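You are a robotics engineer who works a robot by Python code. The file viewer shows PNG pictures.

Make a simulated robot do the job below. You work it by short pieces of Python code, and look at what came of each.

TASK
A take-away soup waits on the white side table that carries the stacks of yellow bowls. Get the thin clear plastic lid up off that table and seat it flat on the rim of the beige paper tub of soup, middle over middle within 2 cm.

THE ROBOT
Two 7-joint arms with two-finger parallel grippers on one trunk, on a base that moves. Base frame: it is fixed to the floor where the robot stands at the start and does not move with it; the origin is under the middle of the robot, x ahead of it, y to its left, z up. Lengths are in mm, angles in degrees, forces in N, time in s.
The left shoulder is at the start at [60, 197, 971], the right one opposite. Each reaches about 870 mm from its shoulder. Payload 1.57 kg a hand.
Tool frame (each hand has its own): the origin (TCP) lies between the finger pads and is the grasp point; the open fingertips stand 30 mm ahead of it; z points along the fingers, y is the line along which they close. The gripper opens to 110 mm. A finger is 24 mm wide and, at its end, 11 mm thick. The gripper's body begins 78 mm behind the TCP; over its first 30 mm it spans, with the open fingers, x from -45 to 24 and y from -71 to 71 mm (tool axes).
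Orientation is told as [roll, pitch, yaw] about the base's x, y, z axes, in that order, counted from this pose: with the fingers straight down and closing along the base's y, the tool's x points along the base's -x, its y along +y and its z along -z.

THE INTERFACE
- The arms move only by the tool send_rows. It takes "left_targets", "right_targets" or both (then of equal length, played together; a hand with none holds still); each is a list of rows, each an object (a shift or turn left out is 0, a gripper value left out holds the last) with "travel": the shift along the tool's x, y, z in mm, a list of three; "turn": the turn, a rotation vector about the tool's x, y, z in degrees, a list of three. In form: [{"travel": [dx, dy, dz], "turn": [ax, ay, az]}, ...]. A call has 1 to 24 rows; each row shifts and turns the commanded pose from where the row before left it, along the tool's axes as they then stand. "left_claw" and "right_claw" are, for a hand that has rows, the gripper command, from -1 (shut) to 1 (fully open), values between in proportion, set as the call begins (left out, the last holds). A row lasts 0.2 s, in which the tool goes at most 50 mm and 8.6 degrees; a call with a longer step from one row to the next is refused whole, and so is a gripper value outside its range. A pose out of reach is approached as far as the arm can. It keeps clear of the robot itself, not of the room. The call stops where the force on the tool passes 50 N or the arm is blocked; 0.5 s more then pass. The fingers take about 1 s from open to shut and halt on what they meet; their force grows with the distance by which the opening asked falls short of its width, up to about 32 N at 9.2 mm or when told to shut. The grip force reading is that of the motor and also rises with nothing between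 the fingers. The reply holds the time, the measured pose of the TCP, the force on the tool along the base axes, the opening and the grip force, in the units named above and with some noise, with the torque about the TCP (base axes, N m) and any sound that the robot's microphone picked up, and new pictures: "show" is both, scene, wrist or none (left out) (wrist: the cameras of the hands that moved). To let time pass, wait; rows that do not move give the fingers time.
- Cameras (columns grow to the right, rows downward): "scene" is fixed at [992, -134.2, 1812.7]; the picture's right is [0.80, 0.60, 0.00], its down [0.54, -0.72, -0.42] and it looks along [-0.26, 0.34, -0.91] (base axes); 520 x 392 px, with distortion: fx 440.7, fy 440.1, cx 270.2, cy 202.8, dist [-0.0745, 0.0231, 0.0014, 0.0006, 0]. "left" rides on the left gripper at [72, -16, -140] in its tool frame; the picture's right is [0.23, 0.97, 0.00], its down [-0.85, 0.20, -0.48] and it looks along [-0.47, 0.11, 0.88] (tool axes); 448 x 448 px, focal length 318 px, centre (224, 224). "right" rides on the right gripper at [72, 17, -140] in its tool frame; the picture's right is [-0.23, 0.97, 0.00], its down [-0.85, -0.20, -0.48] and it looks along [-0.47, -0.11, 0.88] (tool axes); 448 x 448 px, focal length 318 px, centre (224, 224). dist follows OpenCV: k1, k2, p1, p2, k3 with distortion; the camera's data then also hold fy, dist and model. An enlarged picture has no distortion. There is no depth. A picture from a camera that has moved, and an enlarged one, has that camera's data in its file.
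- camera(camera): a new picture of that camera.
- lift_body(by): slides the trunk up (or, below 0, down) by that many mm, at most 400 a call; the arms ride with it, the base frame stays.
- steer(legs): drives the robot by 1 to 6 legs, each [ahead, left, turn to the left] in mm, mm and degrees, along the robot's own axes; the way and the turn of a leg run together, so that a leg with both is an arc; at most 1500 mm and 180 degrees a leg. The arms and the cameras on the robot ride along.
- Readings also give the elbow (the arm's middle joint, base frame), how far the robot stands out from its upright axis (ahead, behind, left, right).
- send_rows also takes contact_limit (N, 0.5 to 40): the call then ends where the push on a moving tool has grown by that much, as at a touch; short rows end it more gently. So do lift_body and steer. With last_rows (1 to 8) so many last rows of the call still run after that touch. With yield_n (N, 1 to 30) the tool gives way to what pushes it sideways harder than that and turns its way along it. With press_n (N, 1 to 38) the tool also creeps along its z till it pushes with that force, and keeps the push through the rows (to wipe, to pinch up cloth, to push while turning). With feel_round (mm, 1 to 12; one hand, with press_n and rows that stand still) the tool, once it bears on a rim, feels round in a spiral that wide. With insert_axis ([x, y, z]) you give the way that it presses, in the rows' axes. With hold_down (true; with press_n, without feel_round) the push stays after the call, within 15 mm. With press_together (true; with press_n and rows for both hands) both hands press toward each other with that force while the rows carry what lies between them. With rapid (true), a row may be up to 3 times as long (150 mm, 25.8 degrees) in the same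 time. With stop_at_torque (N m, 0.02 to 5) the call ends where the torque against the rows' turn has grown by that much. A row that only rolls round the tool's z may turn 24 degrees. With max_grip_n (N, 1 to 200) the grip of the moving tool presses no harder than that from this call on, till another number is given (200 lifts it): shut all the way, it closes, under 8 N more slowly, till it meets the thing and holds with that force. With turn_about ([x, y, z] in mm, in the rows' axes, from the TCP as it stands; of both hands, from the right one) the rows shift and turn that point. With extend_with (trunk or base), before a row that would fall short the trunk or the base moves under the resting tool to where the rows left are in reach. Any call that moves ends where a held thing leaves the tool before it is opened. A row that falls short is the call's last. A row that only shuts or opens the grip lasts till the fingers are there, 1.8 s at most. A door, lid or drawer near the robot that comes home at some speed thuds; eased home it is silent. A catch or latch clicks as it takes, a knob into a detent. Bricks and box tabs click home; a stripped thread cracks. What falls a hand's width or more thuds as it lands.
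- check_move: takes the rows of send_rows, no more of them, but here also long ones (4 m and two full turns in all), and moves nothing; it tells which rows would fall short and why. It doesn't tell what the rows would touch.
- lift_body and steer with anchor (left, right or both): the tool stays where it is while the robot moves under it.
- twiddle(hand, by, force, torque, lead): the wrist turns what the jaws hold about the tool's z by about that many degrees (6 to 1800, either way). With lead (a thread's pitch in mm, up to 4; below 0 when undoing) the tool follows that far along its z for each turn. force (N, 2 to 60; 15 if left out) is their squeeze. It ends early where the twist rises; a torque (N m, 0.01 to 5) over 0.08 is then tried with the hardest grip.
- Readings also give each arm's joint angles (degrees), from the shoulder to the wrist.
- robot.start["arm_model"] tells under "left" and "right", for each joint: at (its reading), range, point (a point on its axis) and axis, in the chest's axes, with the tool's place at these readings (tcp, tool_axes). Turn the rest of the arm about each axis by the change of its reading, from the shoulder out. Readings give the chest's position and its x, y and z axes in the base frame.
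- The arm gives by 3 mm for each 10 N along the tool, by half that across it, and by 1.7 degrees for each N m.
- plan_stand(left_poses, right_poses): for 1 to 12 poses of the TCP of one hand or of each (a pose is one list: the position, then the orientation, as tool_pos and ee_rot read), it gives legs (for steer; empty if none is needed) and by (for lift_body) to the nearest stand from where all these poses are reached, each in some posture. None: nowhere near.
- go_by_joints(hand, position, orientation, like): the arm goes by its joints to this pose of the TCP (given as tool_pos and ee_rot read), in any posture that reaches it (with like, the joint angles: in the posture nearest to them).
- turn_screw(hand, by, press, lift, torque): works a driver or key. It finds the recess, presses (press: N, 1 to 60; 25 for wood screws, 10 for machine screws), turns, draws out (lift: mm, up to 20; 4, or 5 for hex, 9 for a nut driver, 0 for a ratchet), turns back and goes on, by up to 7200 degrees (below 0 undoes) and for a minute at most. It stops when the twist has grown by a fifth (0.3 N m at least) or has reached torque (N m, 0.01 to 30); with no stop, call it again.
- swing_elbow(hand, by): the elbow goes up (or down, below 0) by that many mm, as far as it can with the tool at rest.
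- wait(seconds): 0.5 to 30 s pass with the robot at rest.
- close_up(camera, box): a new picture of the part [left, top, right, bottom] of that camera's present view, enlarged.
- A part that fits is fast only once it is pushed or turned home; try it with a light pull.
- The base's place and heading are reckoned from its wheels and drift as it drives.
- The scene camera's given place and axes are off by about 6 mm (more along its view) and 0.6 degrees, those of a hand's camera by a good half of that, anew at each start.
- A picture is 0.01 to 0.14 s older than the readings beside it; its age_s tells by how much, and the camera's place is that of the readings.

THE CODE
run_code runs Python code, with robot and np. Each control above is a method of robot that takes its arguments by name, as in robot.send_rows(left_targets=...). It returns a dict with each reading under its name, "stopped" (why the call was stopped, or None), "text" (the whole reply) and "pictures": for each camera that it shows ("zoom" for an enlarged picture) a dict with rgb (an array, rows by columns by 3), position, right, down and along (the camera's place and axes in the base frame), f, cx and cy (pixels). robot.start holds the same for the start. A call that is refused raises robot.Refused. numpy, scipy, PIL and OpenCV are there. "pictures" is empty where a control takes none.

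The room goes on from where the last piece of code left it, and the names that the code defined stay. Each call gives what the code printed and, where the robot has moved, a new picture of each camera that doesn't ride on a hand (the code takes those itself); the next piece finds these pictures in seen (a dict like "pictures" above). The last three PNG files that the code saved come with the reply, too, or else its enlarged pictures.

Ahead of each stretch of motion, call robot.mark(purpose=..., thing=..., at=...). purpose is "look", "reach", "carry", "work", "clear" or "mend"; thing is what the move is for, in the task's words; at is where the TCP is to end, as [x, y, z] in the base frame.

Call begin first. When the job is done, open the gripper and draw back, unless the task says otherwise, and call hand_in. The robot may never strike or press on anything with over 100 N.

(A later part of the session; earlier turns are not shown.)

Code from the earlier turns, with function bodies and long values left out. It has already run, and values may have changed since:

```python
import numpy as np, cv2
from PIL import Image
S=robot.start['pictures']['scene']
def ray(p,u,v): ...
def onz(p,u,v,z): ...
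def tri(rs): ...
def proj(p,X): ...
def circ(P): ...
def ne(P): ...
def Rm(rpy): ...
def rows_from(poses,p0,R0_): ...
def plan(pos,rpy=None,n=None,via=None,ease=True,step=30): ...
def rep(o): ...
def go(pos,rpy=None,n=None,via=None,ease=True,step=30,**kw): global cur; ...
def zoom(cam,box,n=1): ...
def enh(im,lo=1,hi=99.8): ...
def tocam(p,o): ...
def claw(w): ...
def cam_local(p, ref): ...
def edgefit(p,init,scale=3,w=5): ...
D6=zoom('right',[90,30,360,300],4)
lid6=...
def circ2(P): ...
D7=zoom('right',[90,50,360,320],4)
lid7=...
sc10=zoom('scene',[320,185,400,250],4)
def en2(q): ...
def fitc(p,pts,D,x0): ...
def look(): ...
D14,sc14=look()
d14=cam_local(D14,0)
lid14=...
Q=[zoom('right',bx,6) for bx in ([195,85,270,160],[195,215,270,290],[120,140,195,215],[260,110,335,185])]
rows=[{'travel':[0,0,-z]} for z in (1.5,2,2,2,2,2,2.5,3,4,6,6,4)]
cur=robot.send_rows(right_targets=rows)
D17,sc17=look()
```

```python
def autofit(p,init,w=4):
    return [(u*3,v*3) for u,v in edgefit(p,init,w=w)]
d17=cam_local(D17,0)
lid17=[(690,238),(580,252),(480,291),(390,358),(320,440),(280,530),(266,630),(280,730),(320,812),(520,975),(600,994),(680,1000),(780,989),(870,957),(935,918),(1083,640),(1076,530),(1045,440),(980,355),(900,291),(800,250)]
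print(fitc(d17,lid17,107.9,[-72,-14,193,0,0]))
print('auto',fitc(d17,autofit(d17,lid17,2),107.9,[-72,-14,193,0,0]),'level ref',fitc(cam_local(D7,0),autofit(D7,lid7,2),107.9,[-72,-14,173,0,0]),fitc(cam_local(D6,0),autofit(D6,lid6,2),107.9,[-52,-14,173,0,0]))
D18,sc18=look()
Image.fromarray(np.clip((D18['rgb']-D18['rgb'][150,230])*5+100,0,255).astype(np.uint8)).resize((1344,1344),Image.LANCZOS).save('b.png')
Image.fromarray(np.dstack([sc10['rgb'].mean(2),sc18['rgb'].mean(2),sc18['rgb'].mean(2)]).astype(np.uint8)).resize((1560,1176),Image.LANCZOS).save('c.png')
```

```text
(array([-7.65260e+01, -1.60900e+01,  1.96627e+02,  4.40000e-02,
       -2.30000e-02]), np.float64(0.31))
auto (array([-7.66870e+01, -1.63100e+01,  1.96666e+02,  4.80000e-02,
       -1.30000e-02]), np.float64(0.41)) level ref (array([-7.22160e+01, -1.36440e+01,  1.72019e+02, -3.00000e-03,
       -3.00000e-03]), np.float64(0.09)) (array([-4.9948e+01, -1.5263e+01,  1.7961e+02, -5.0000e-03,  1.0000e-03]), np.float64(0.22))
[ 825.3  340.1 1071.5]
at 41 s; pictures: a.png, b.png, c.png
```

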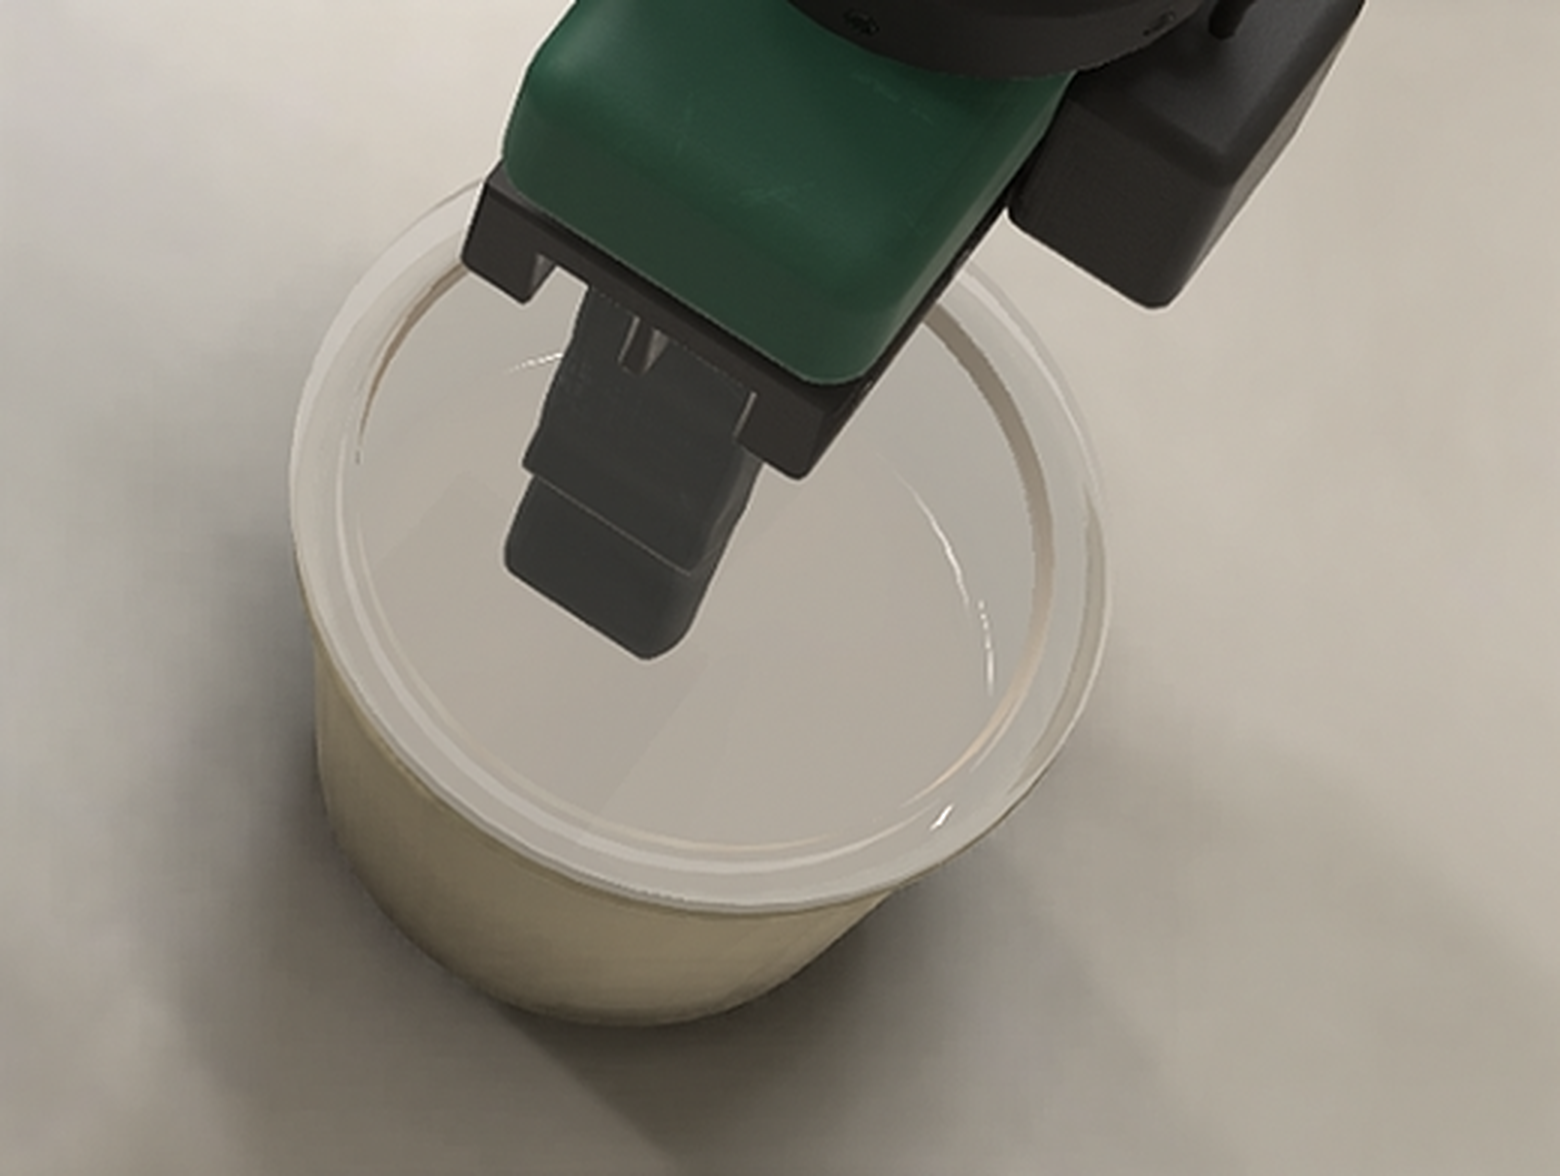

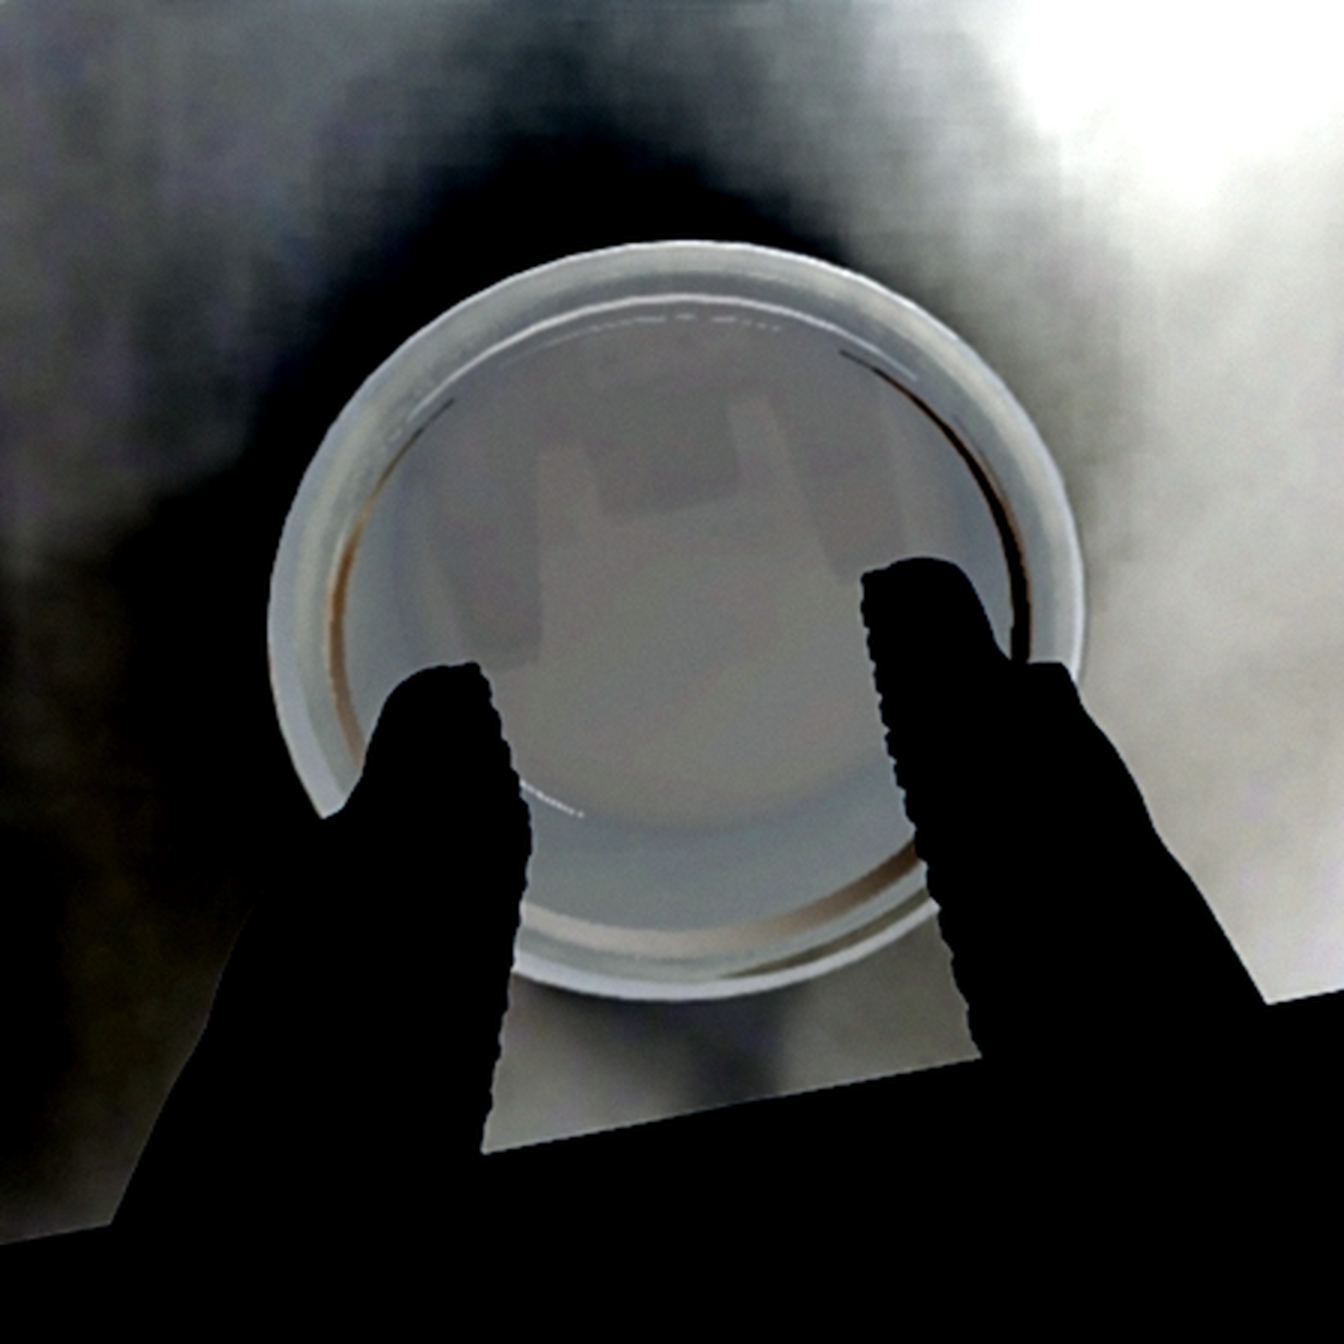

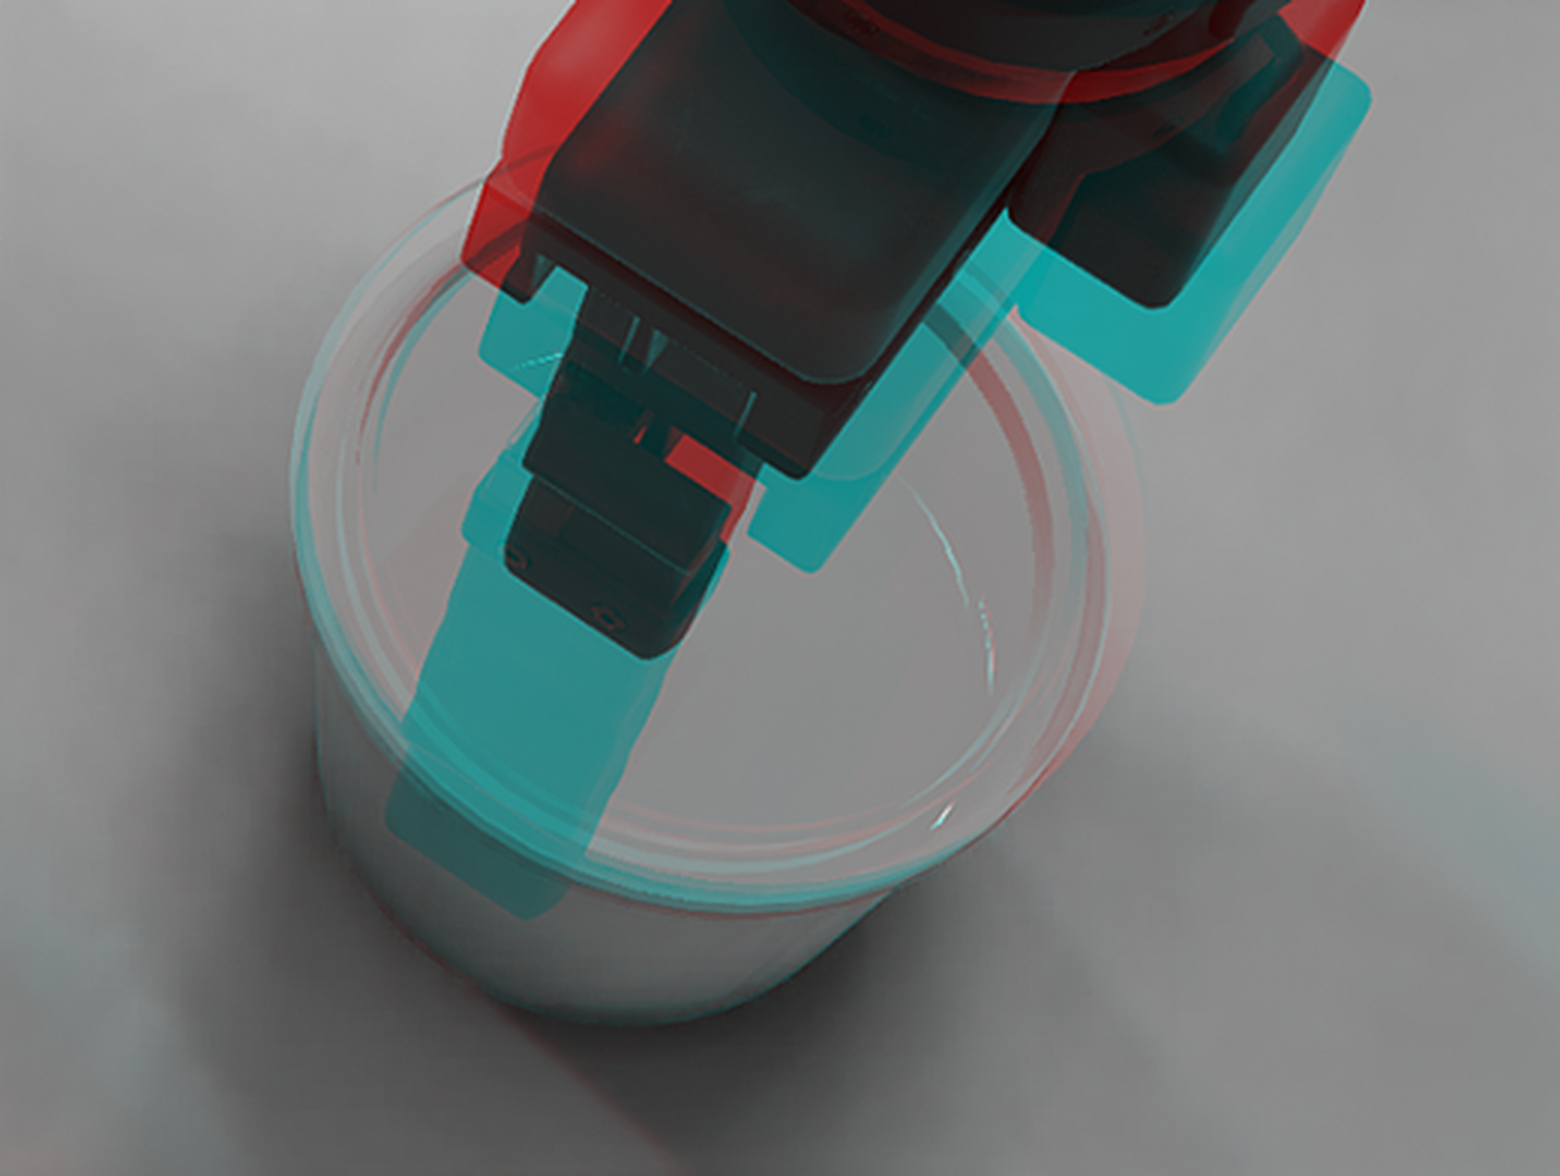

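```python
boxes=([135,90,225,180],[225,90,315,180],[135,170,225,260],[225,170,315,260])
Q=[zoom('right',bx,8) for bx in boxes]
Image.fromarray(np.vstack([np.hstack([en2(q) for q in Q[:2]]),np.hstack([en2(q) for q in Q[2:]])])).resize((1792,1792),Image.LANCZOS).save('c.png')
sl18=[(480,181),(410,228),(350,300),(308,380),(290,480),(303,590),(350,690),(430,790),(580,880),(740,909),(860,895),(965,845),(1050,762),(1098,670),(1111,580),(1100,470),(1060,370),(990,270)]
print(fitc(sc18,sl18,107.2,[904,313,882,0,0]),circ2([onz(sc18,u/3,v/3,882) for u,v in sl18]))
```

```text
(array([ 9.03639e+02,  3.14622e+02,  8.75699e+02,  6.60000e-02,
       -8.00000e-03]), np.float64(0.23)) (array([904.17, 311.37]), np.float64(106.57), np.float64(0.59))
at 41 s; pictures: c.png
```

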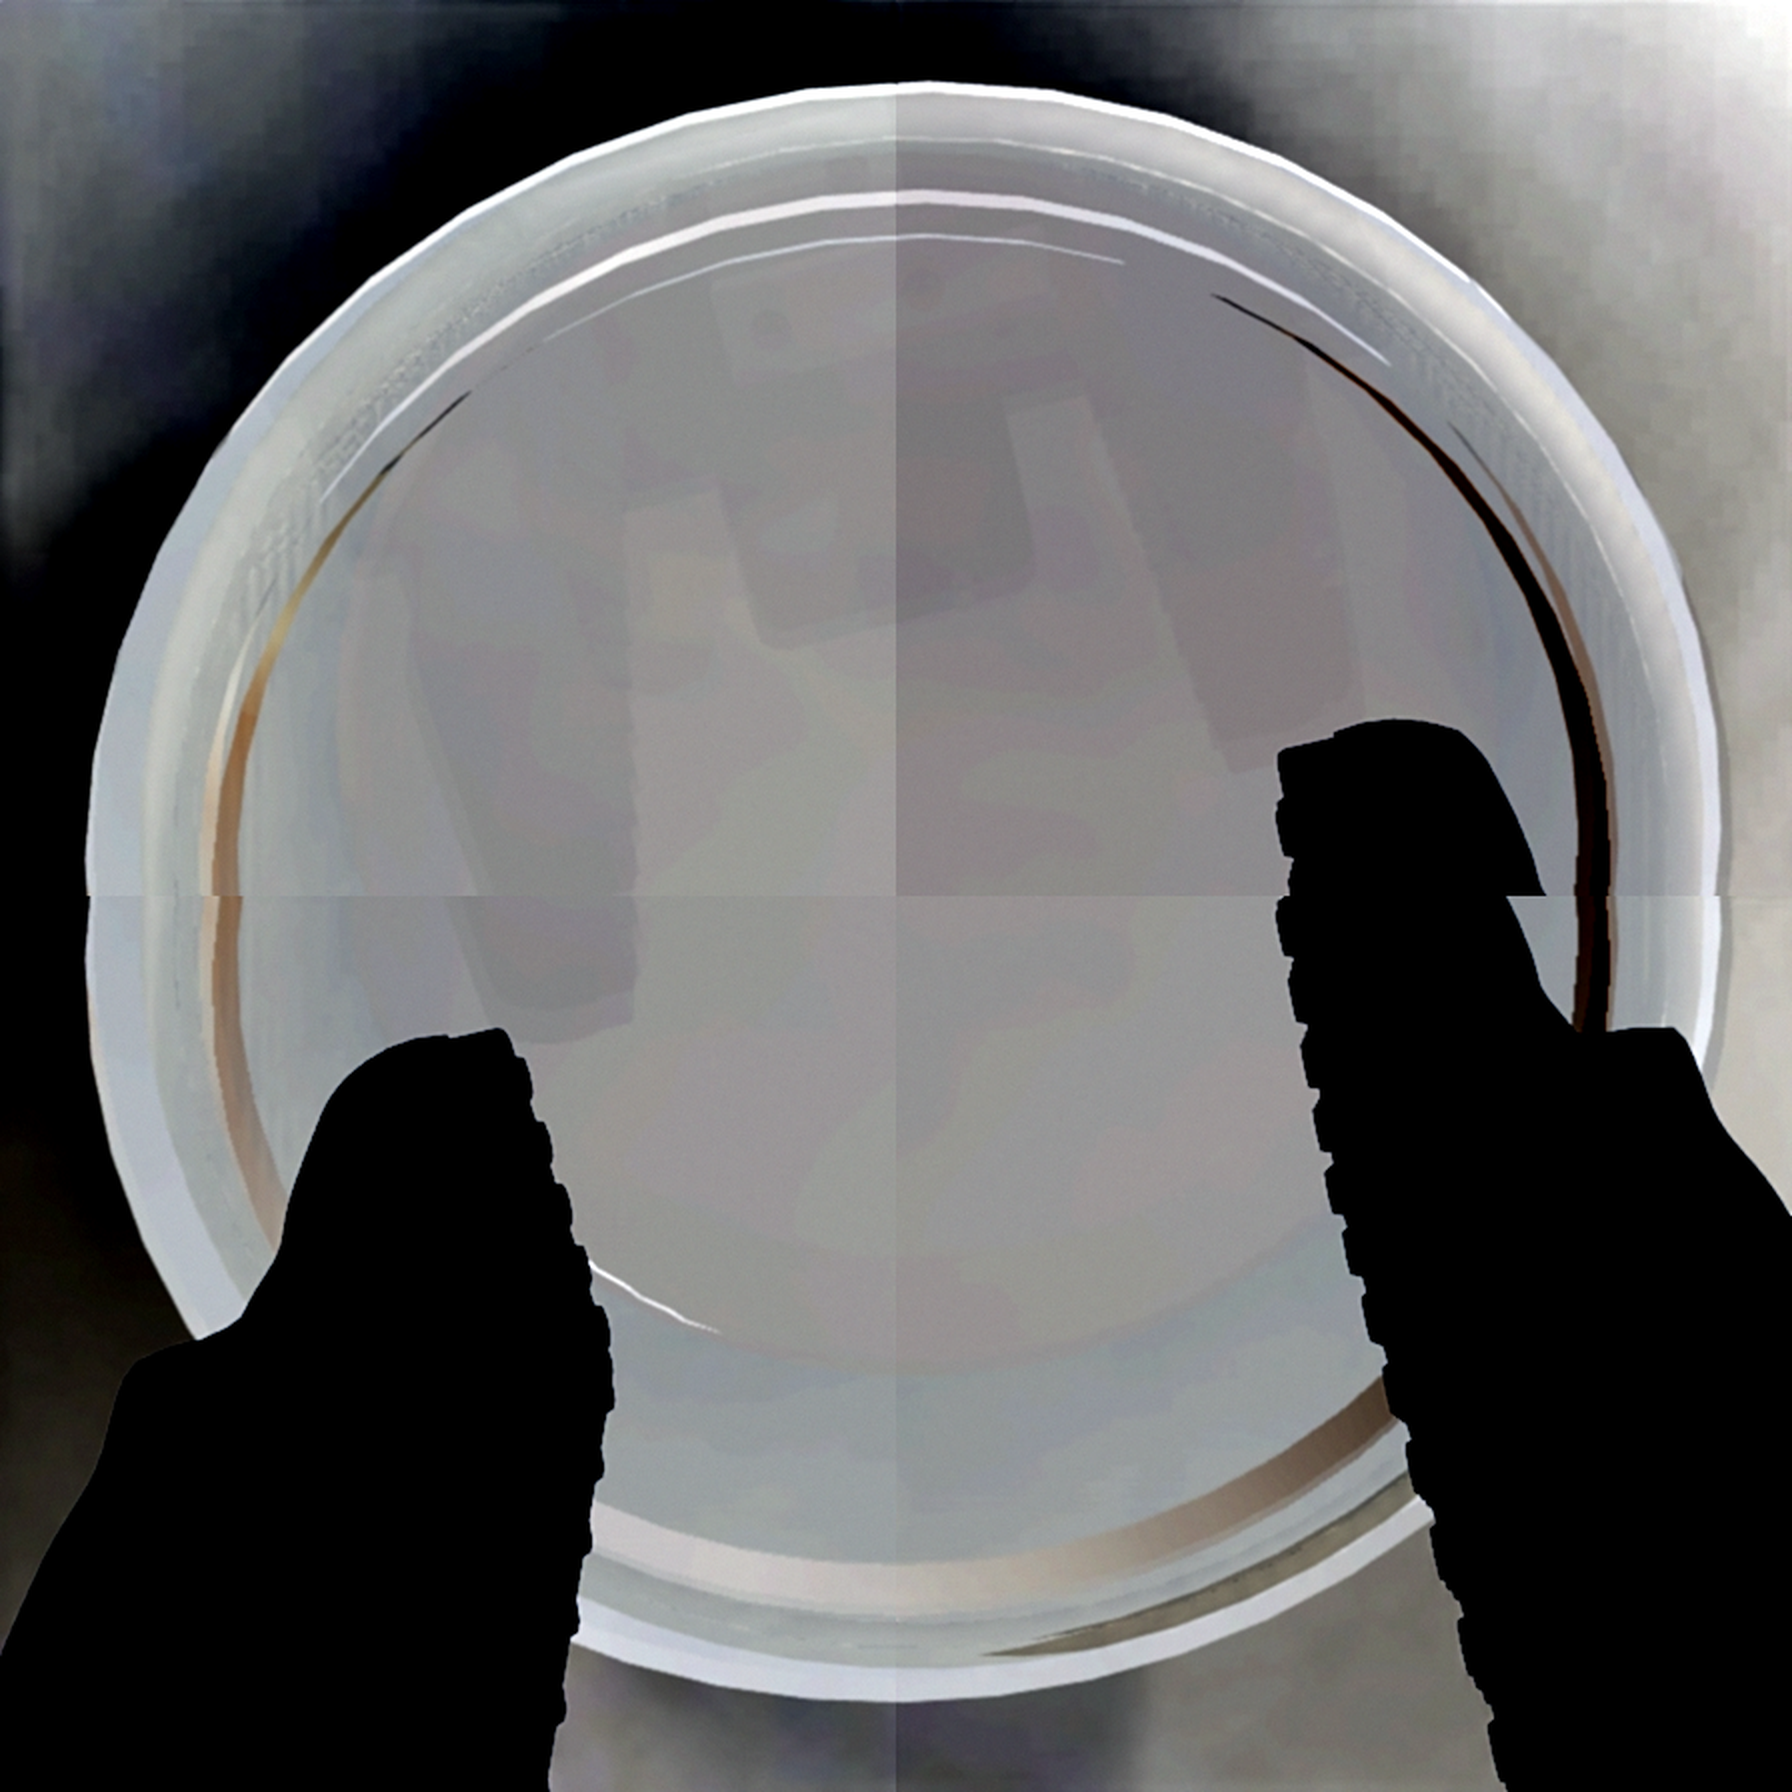

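```python
robot.mark(purpose='mend',thing='thin clear plastic lid',at=[839.5,359,910.5])
print(onz(sc18,1085/3,650/3,878)[:2]-[904.2,313])
print(robot.check_move(right_targets=plan([832.6,356.7,910.7],n=8,via=[[831,357,936]]))['text'])
go([832.6,356.7,910.7],n=8,via=[[831,357,936]],right_claw=1,max_grip_n=200)
D19=zoom('right',[70,110,290,330],6);print(D19['position'])
Image.fromarray(np.clip(D19['rgb']*1.2,0,255).astype(np.uint8)).resize((1344,1344),Image.LANCZOS).save('b.png')
sc19=zoom('scene',[320,185,400,250],4);Image.fromarray(np.clip(sc19['rgb']*1.2,0,255).astype(np.uint8)).resize((1560,1176),Image.LANCZOS).save('a.png')
```

```text
[48.79512399 14.18959075]
every row is in reach
{'stopped': None, 't': 42.8, 'right_tool_pos': [832.3, 357.8, 913.1], 'right_ee_rot': [-0.3, 0.0, -0.3], 'right_force': [0.0, -0.9, 0.1], 'right_ft_torque': [-0.01, -0.05, -0.02], 'right_gripper_width': 109.7, 'right_grip_force': 0.1, 'right_joint angles': [-19.9, 2.7, 8.5, 117.1, -0.7, 60.4, 43.6], 'chest position': [477.5, 308.1, 971.0]} []
[ 761.2  376.5 1051.2]
at 43 s; pictures: scene, b.png, a.png
```

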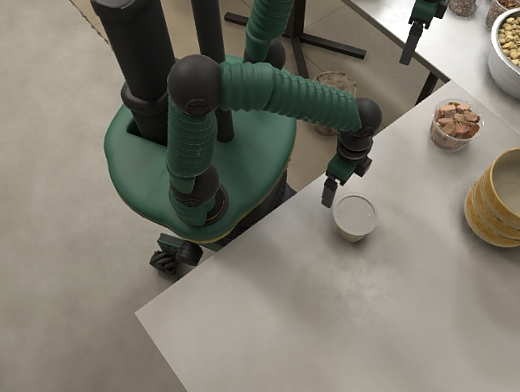

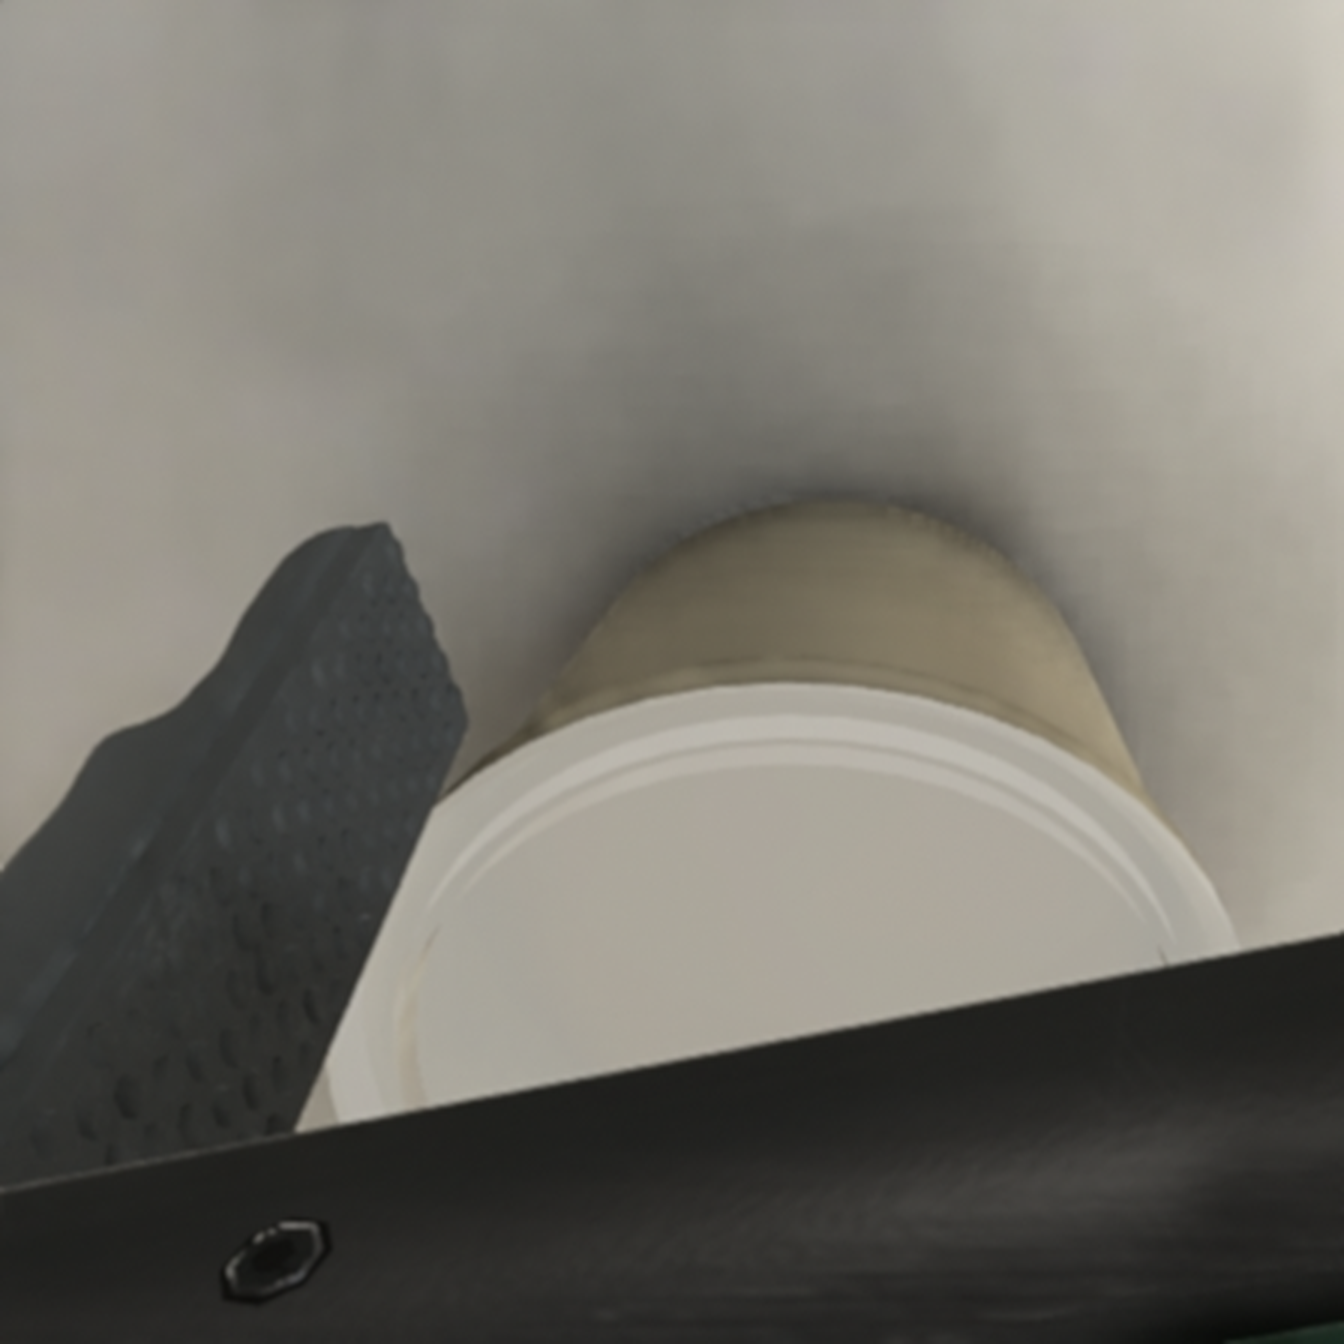

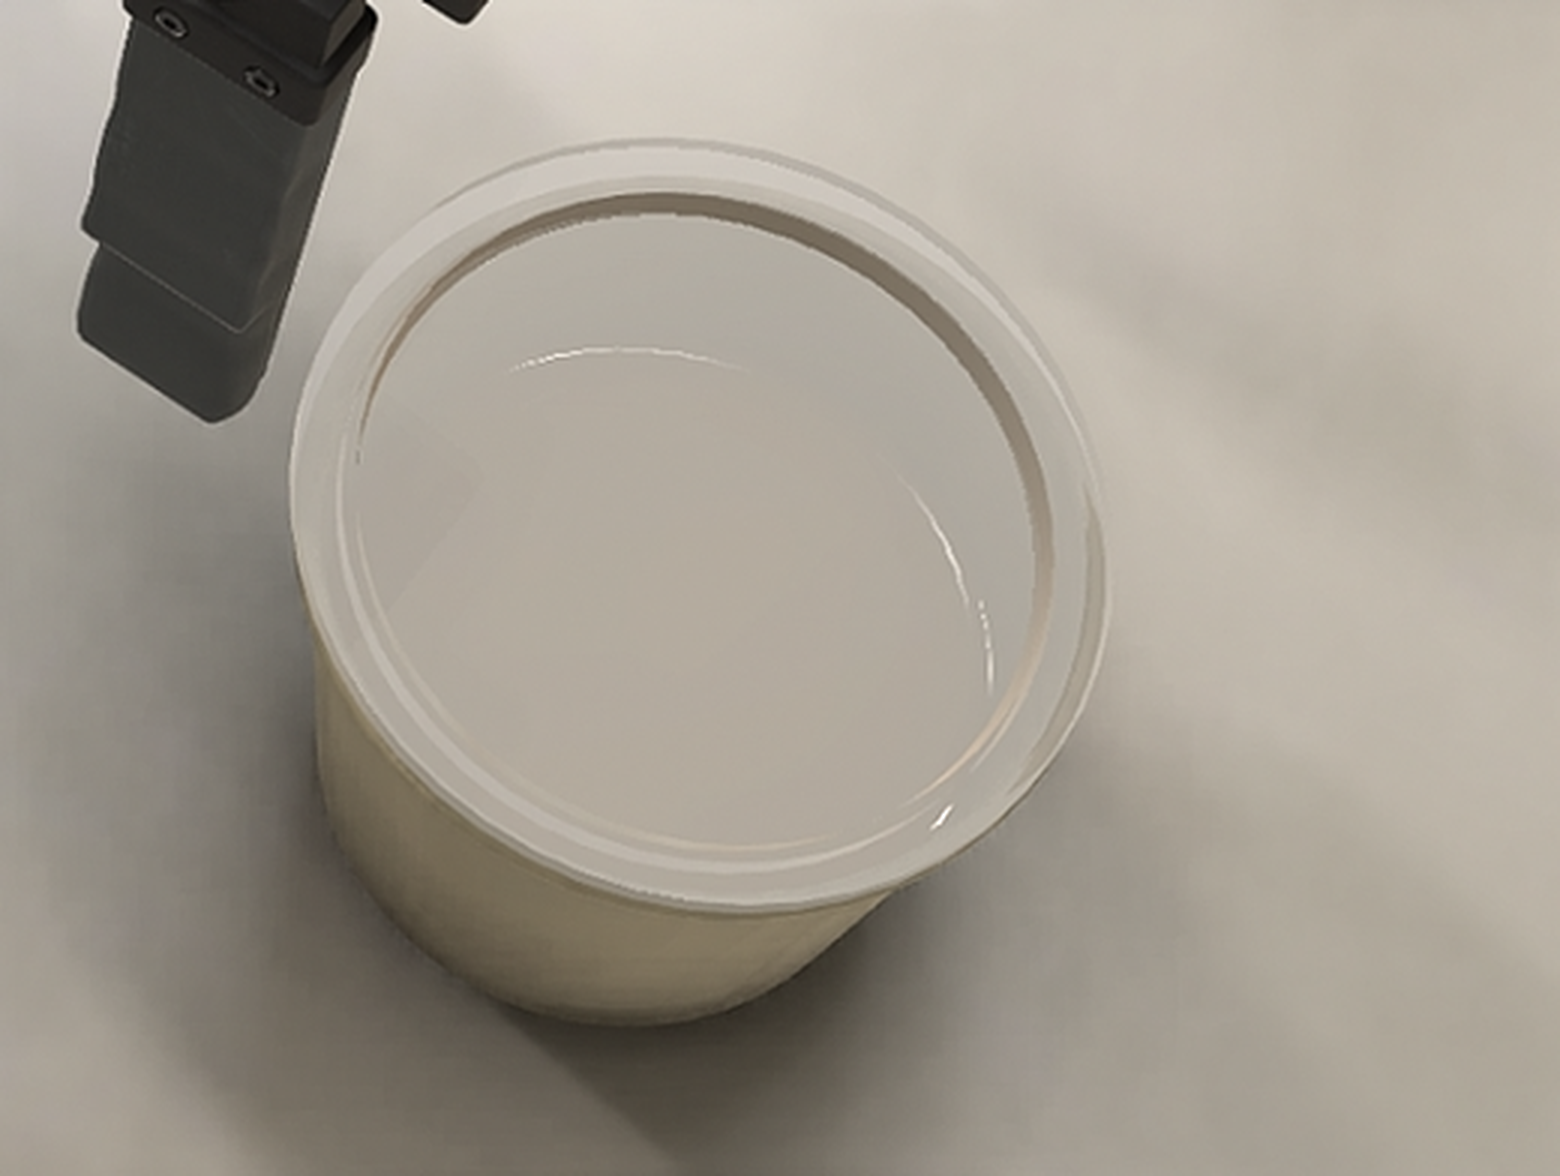

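```python
rows=[{'travel':[-.92*s,.39*s,z]} for s,z in ((2,1),(2,.5),(1.5,0),(1.2,0),(1,0))]
cur=robot.send_rows(right_targets=rows,contact_limit=3);rep(cur)
D20=zoom('right',[70,110,290,330],6);print(D20['position'])
Image.fromarray(np.clip(D20['rgb']*1.2,0,255).astype(np.uint8)).resize((1344,1344),Image.LANCZOS).save('b.png')
sc20=zoom('scene',[320,185,400,250],4);Image.fromarray(np.clip(sc20['rgb']*1.2,0,255).astype(np.uint8)).resize((1560,1176),Image.LANCZOS).save('a.png')
Image.fromarray(np.clip((sc20['rgb'].mean(2)-sc19['rgb'].mean(2))*5+128,0,255).astype(np.uint8)).resize((1560,1176),Image.LANCZOS).save('c.png')
```

```text
{'stopped': None, 't': 44.1, 'right_tool_pos': [840.0, 360.1, 909.9], 'right_ee_rot': [-0.4, 0.1, -0.4], 'right_force': [-0.6, -0.7, 0.9], 'right_ft_torque': [-0.05, 0.03, -0.07], 'right_gripper_width': 109.7, 'right_grip_force': 0.0, 'right_joint angles': [-19.7, 4.1, 8.4, 116.0, -0.9, 60.2, 43.4], 'chest position': [477.3, 308.1, 971.0]} []
[ 767.3  379.2 1049.5]
at 44 s; pictures: scene, b.png, a.png, c.png
```

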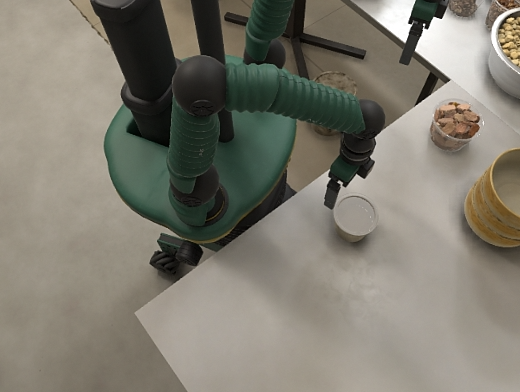

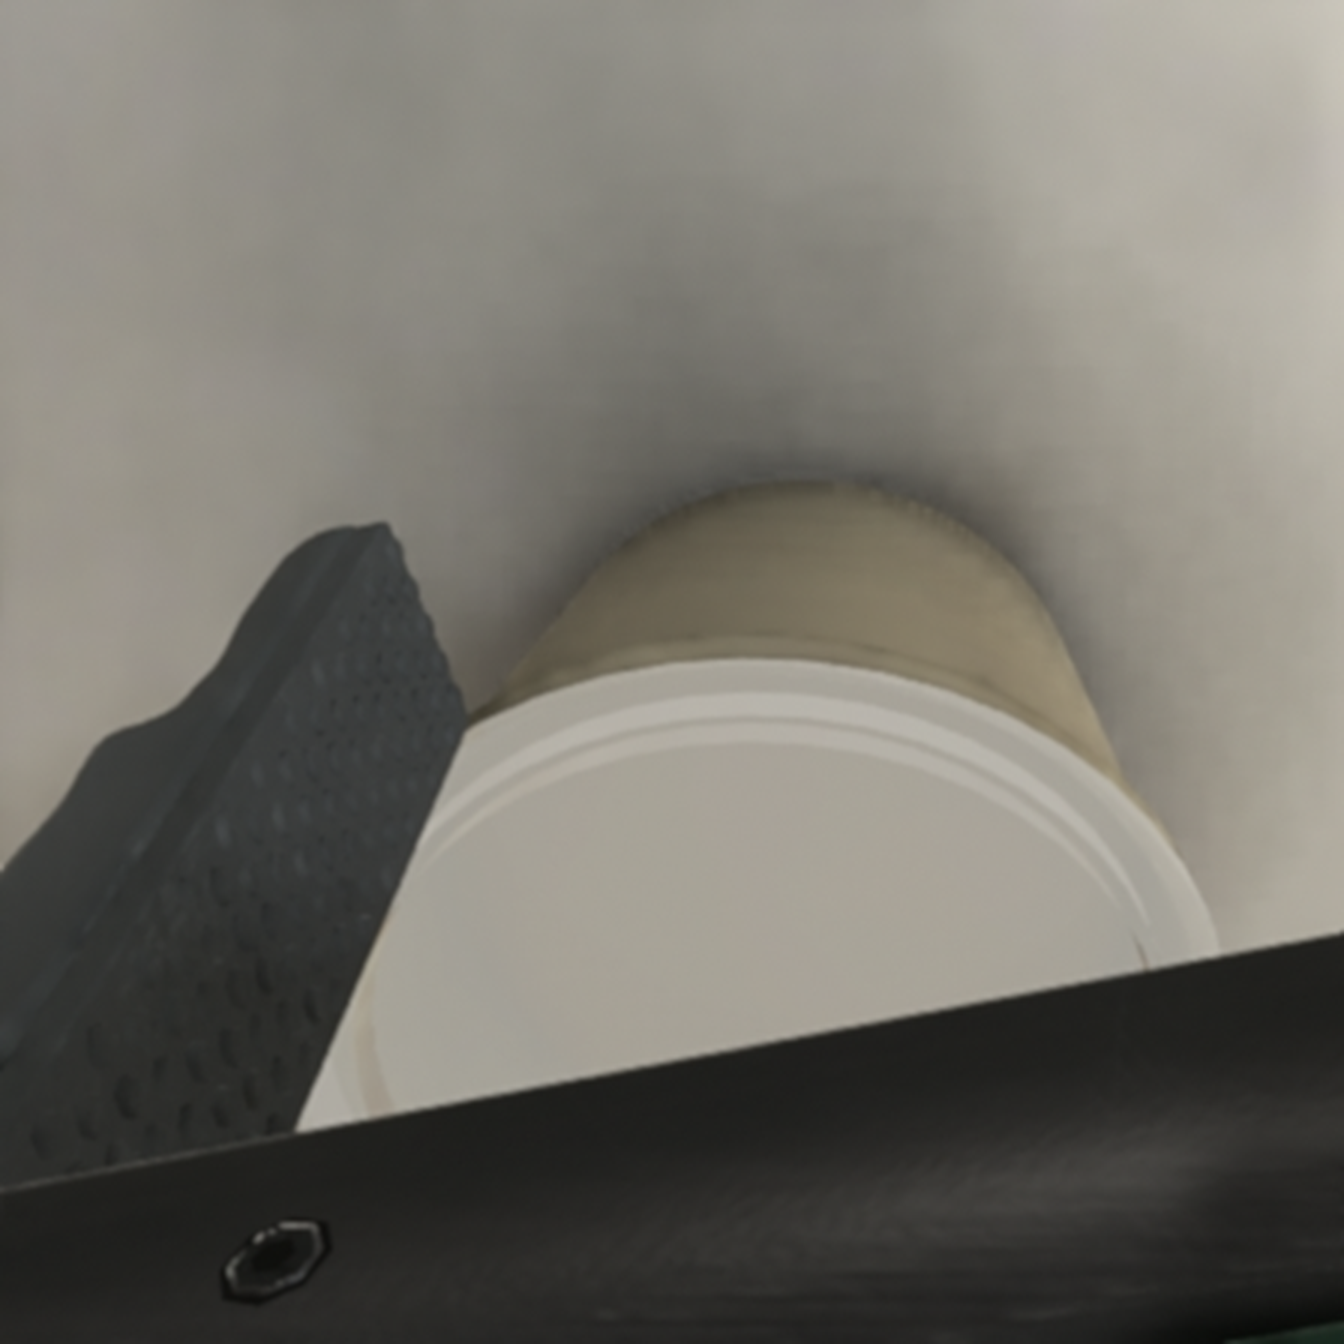

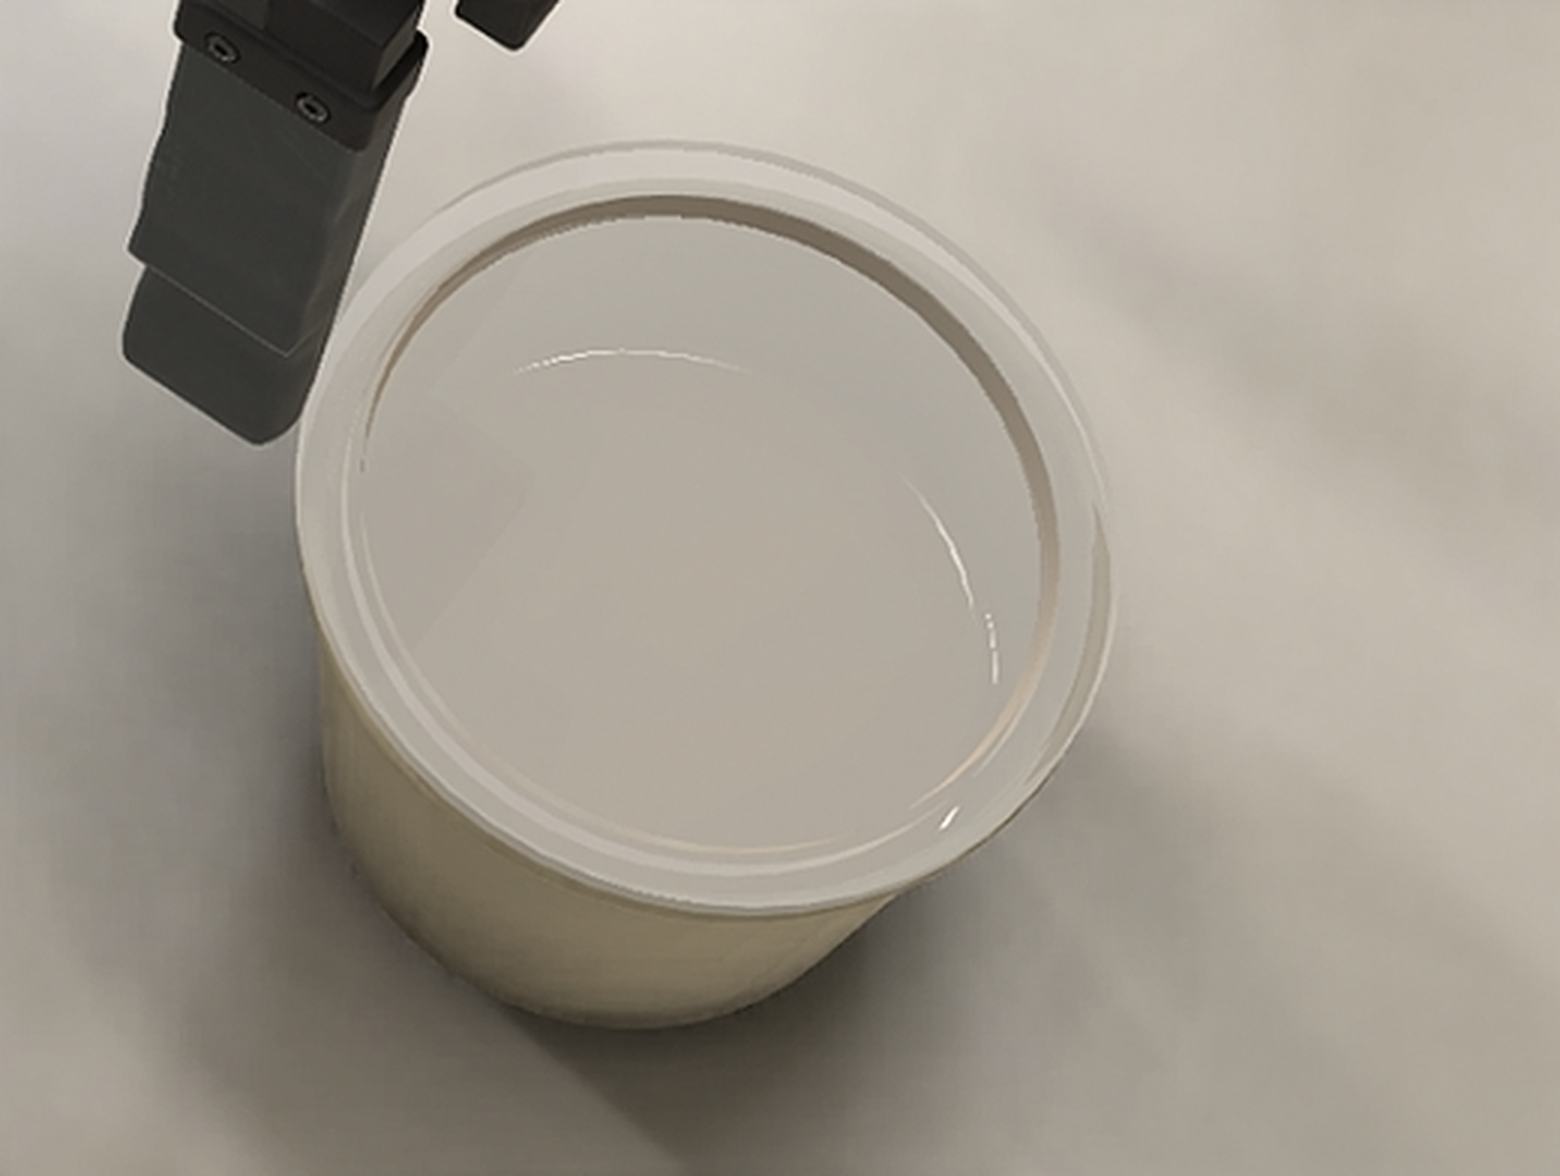

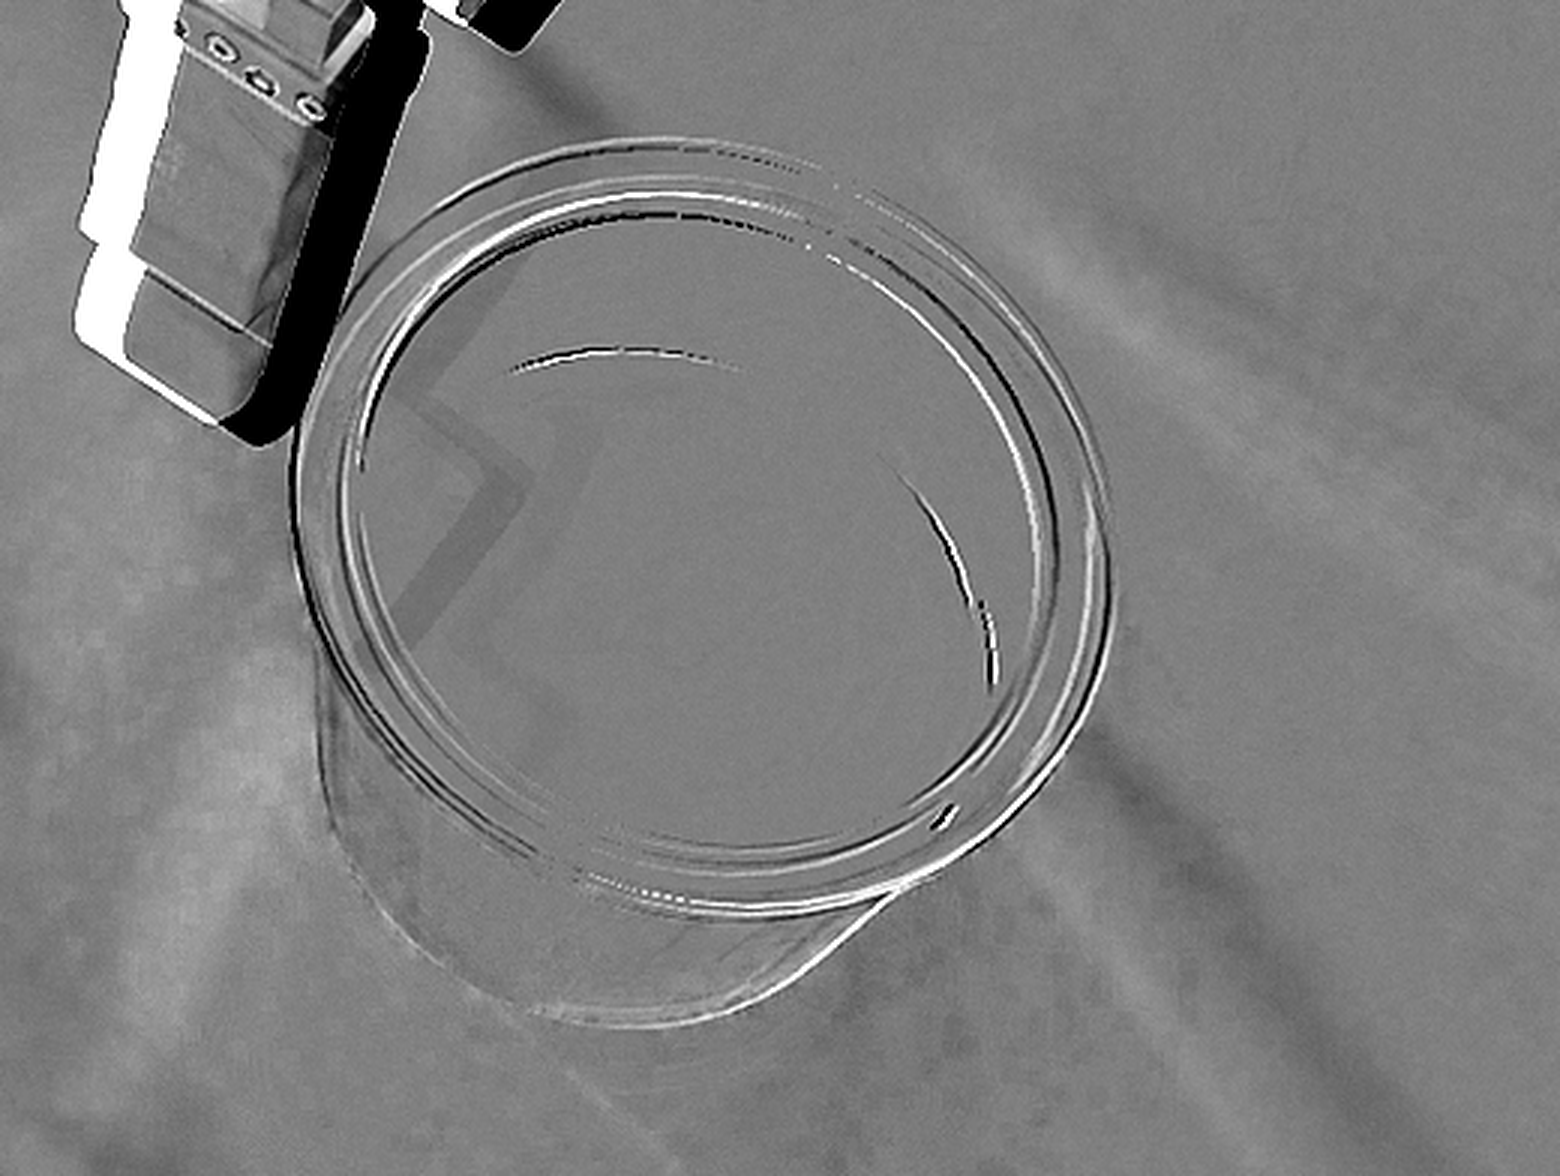

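```python
robot.mark(purpose='clear',thing='thin clear plastic lid',at=[810,370,1030])
go([810,370,1030],n=8,via=[[805,350,925]])
sc21=zoom('scene',[320,185,400,250],4);Image.fromarray(np.clip(sc21['rgb']*1.2,0,255).astype(np.uint8)).resize((1560,1176),Image.LANCZOS).save('a.png')
R21=robot.camera(camera='right')['pictures']['right'];u,v=proj(R21,[900,323,876])[0]
D21=zoom('right',[int(u-75),int(v-80),int(u+75),int(v+70)],6)
Image.fromarray(np.clip(D21['rgb']*1.3,0,255).astype(np.uint8)).resize((1344,1344),Image.LANCZOS).save('b.png')
S2=robot.camera(camera='scene')['pictures']['scene']
Image.fromarray(np.hstack([S['rgb'],S2['rgb']])).resize((2080,784),Image.LANCZOS).save('c.png')
```

```text
{'stopped': None, 't': 46.1, 'right_tool_pos': [808.9, 370.6, 1029.7], 'right_ee_rot': [-0.2, 0.0, -0.3], 'right_force': [1.4, 0.6, -0.2], 'right_ft_torque': [-0.03, 0.02, 0.01], 'right_gripper_width': 109.7, 'right_grip_force': 0.0, 'right_joint angles': [-21.4, -3.5, 10.6, 101.6, 0.5, 81.9, 46.7], 'chest position': [477.4, 308.1, 971.0]} []
at 46 s; pictures: scene, a.png, b.png
```

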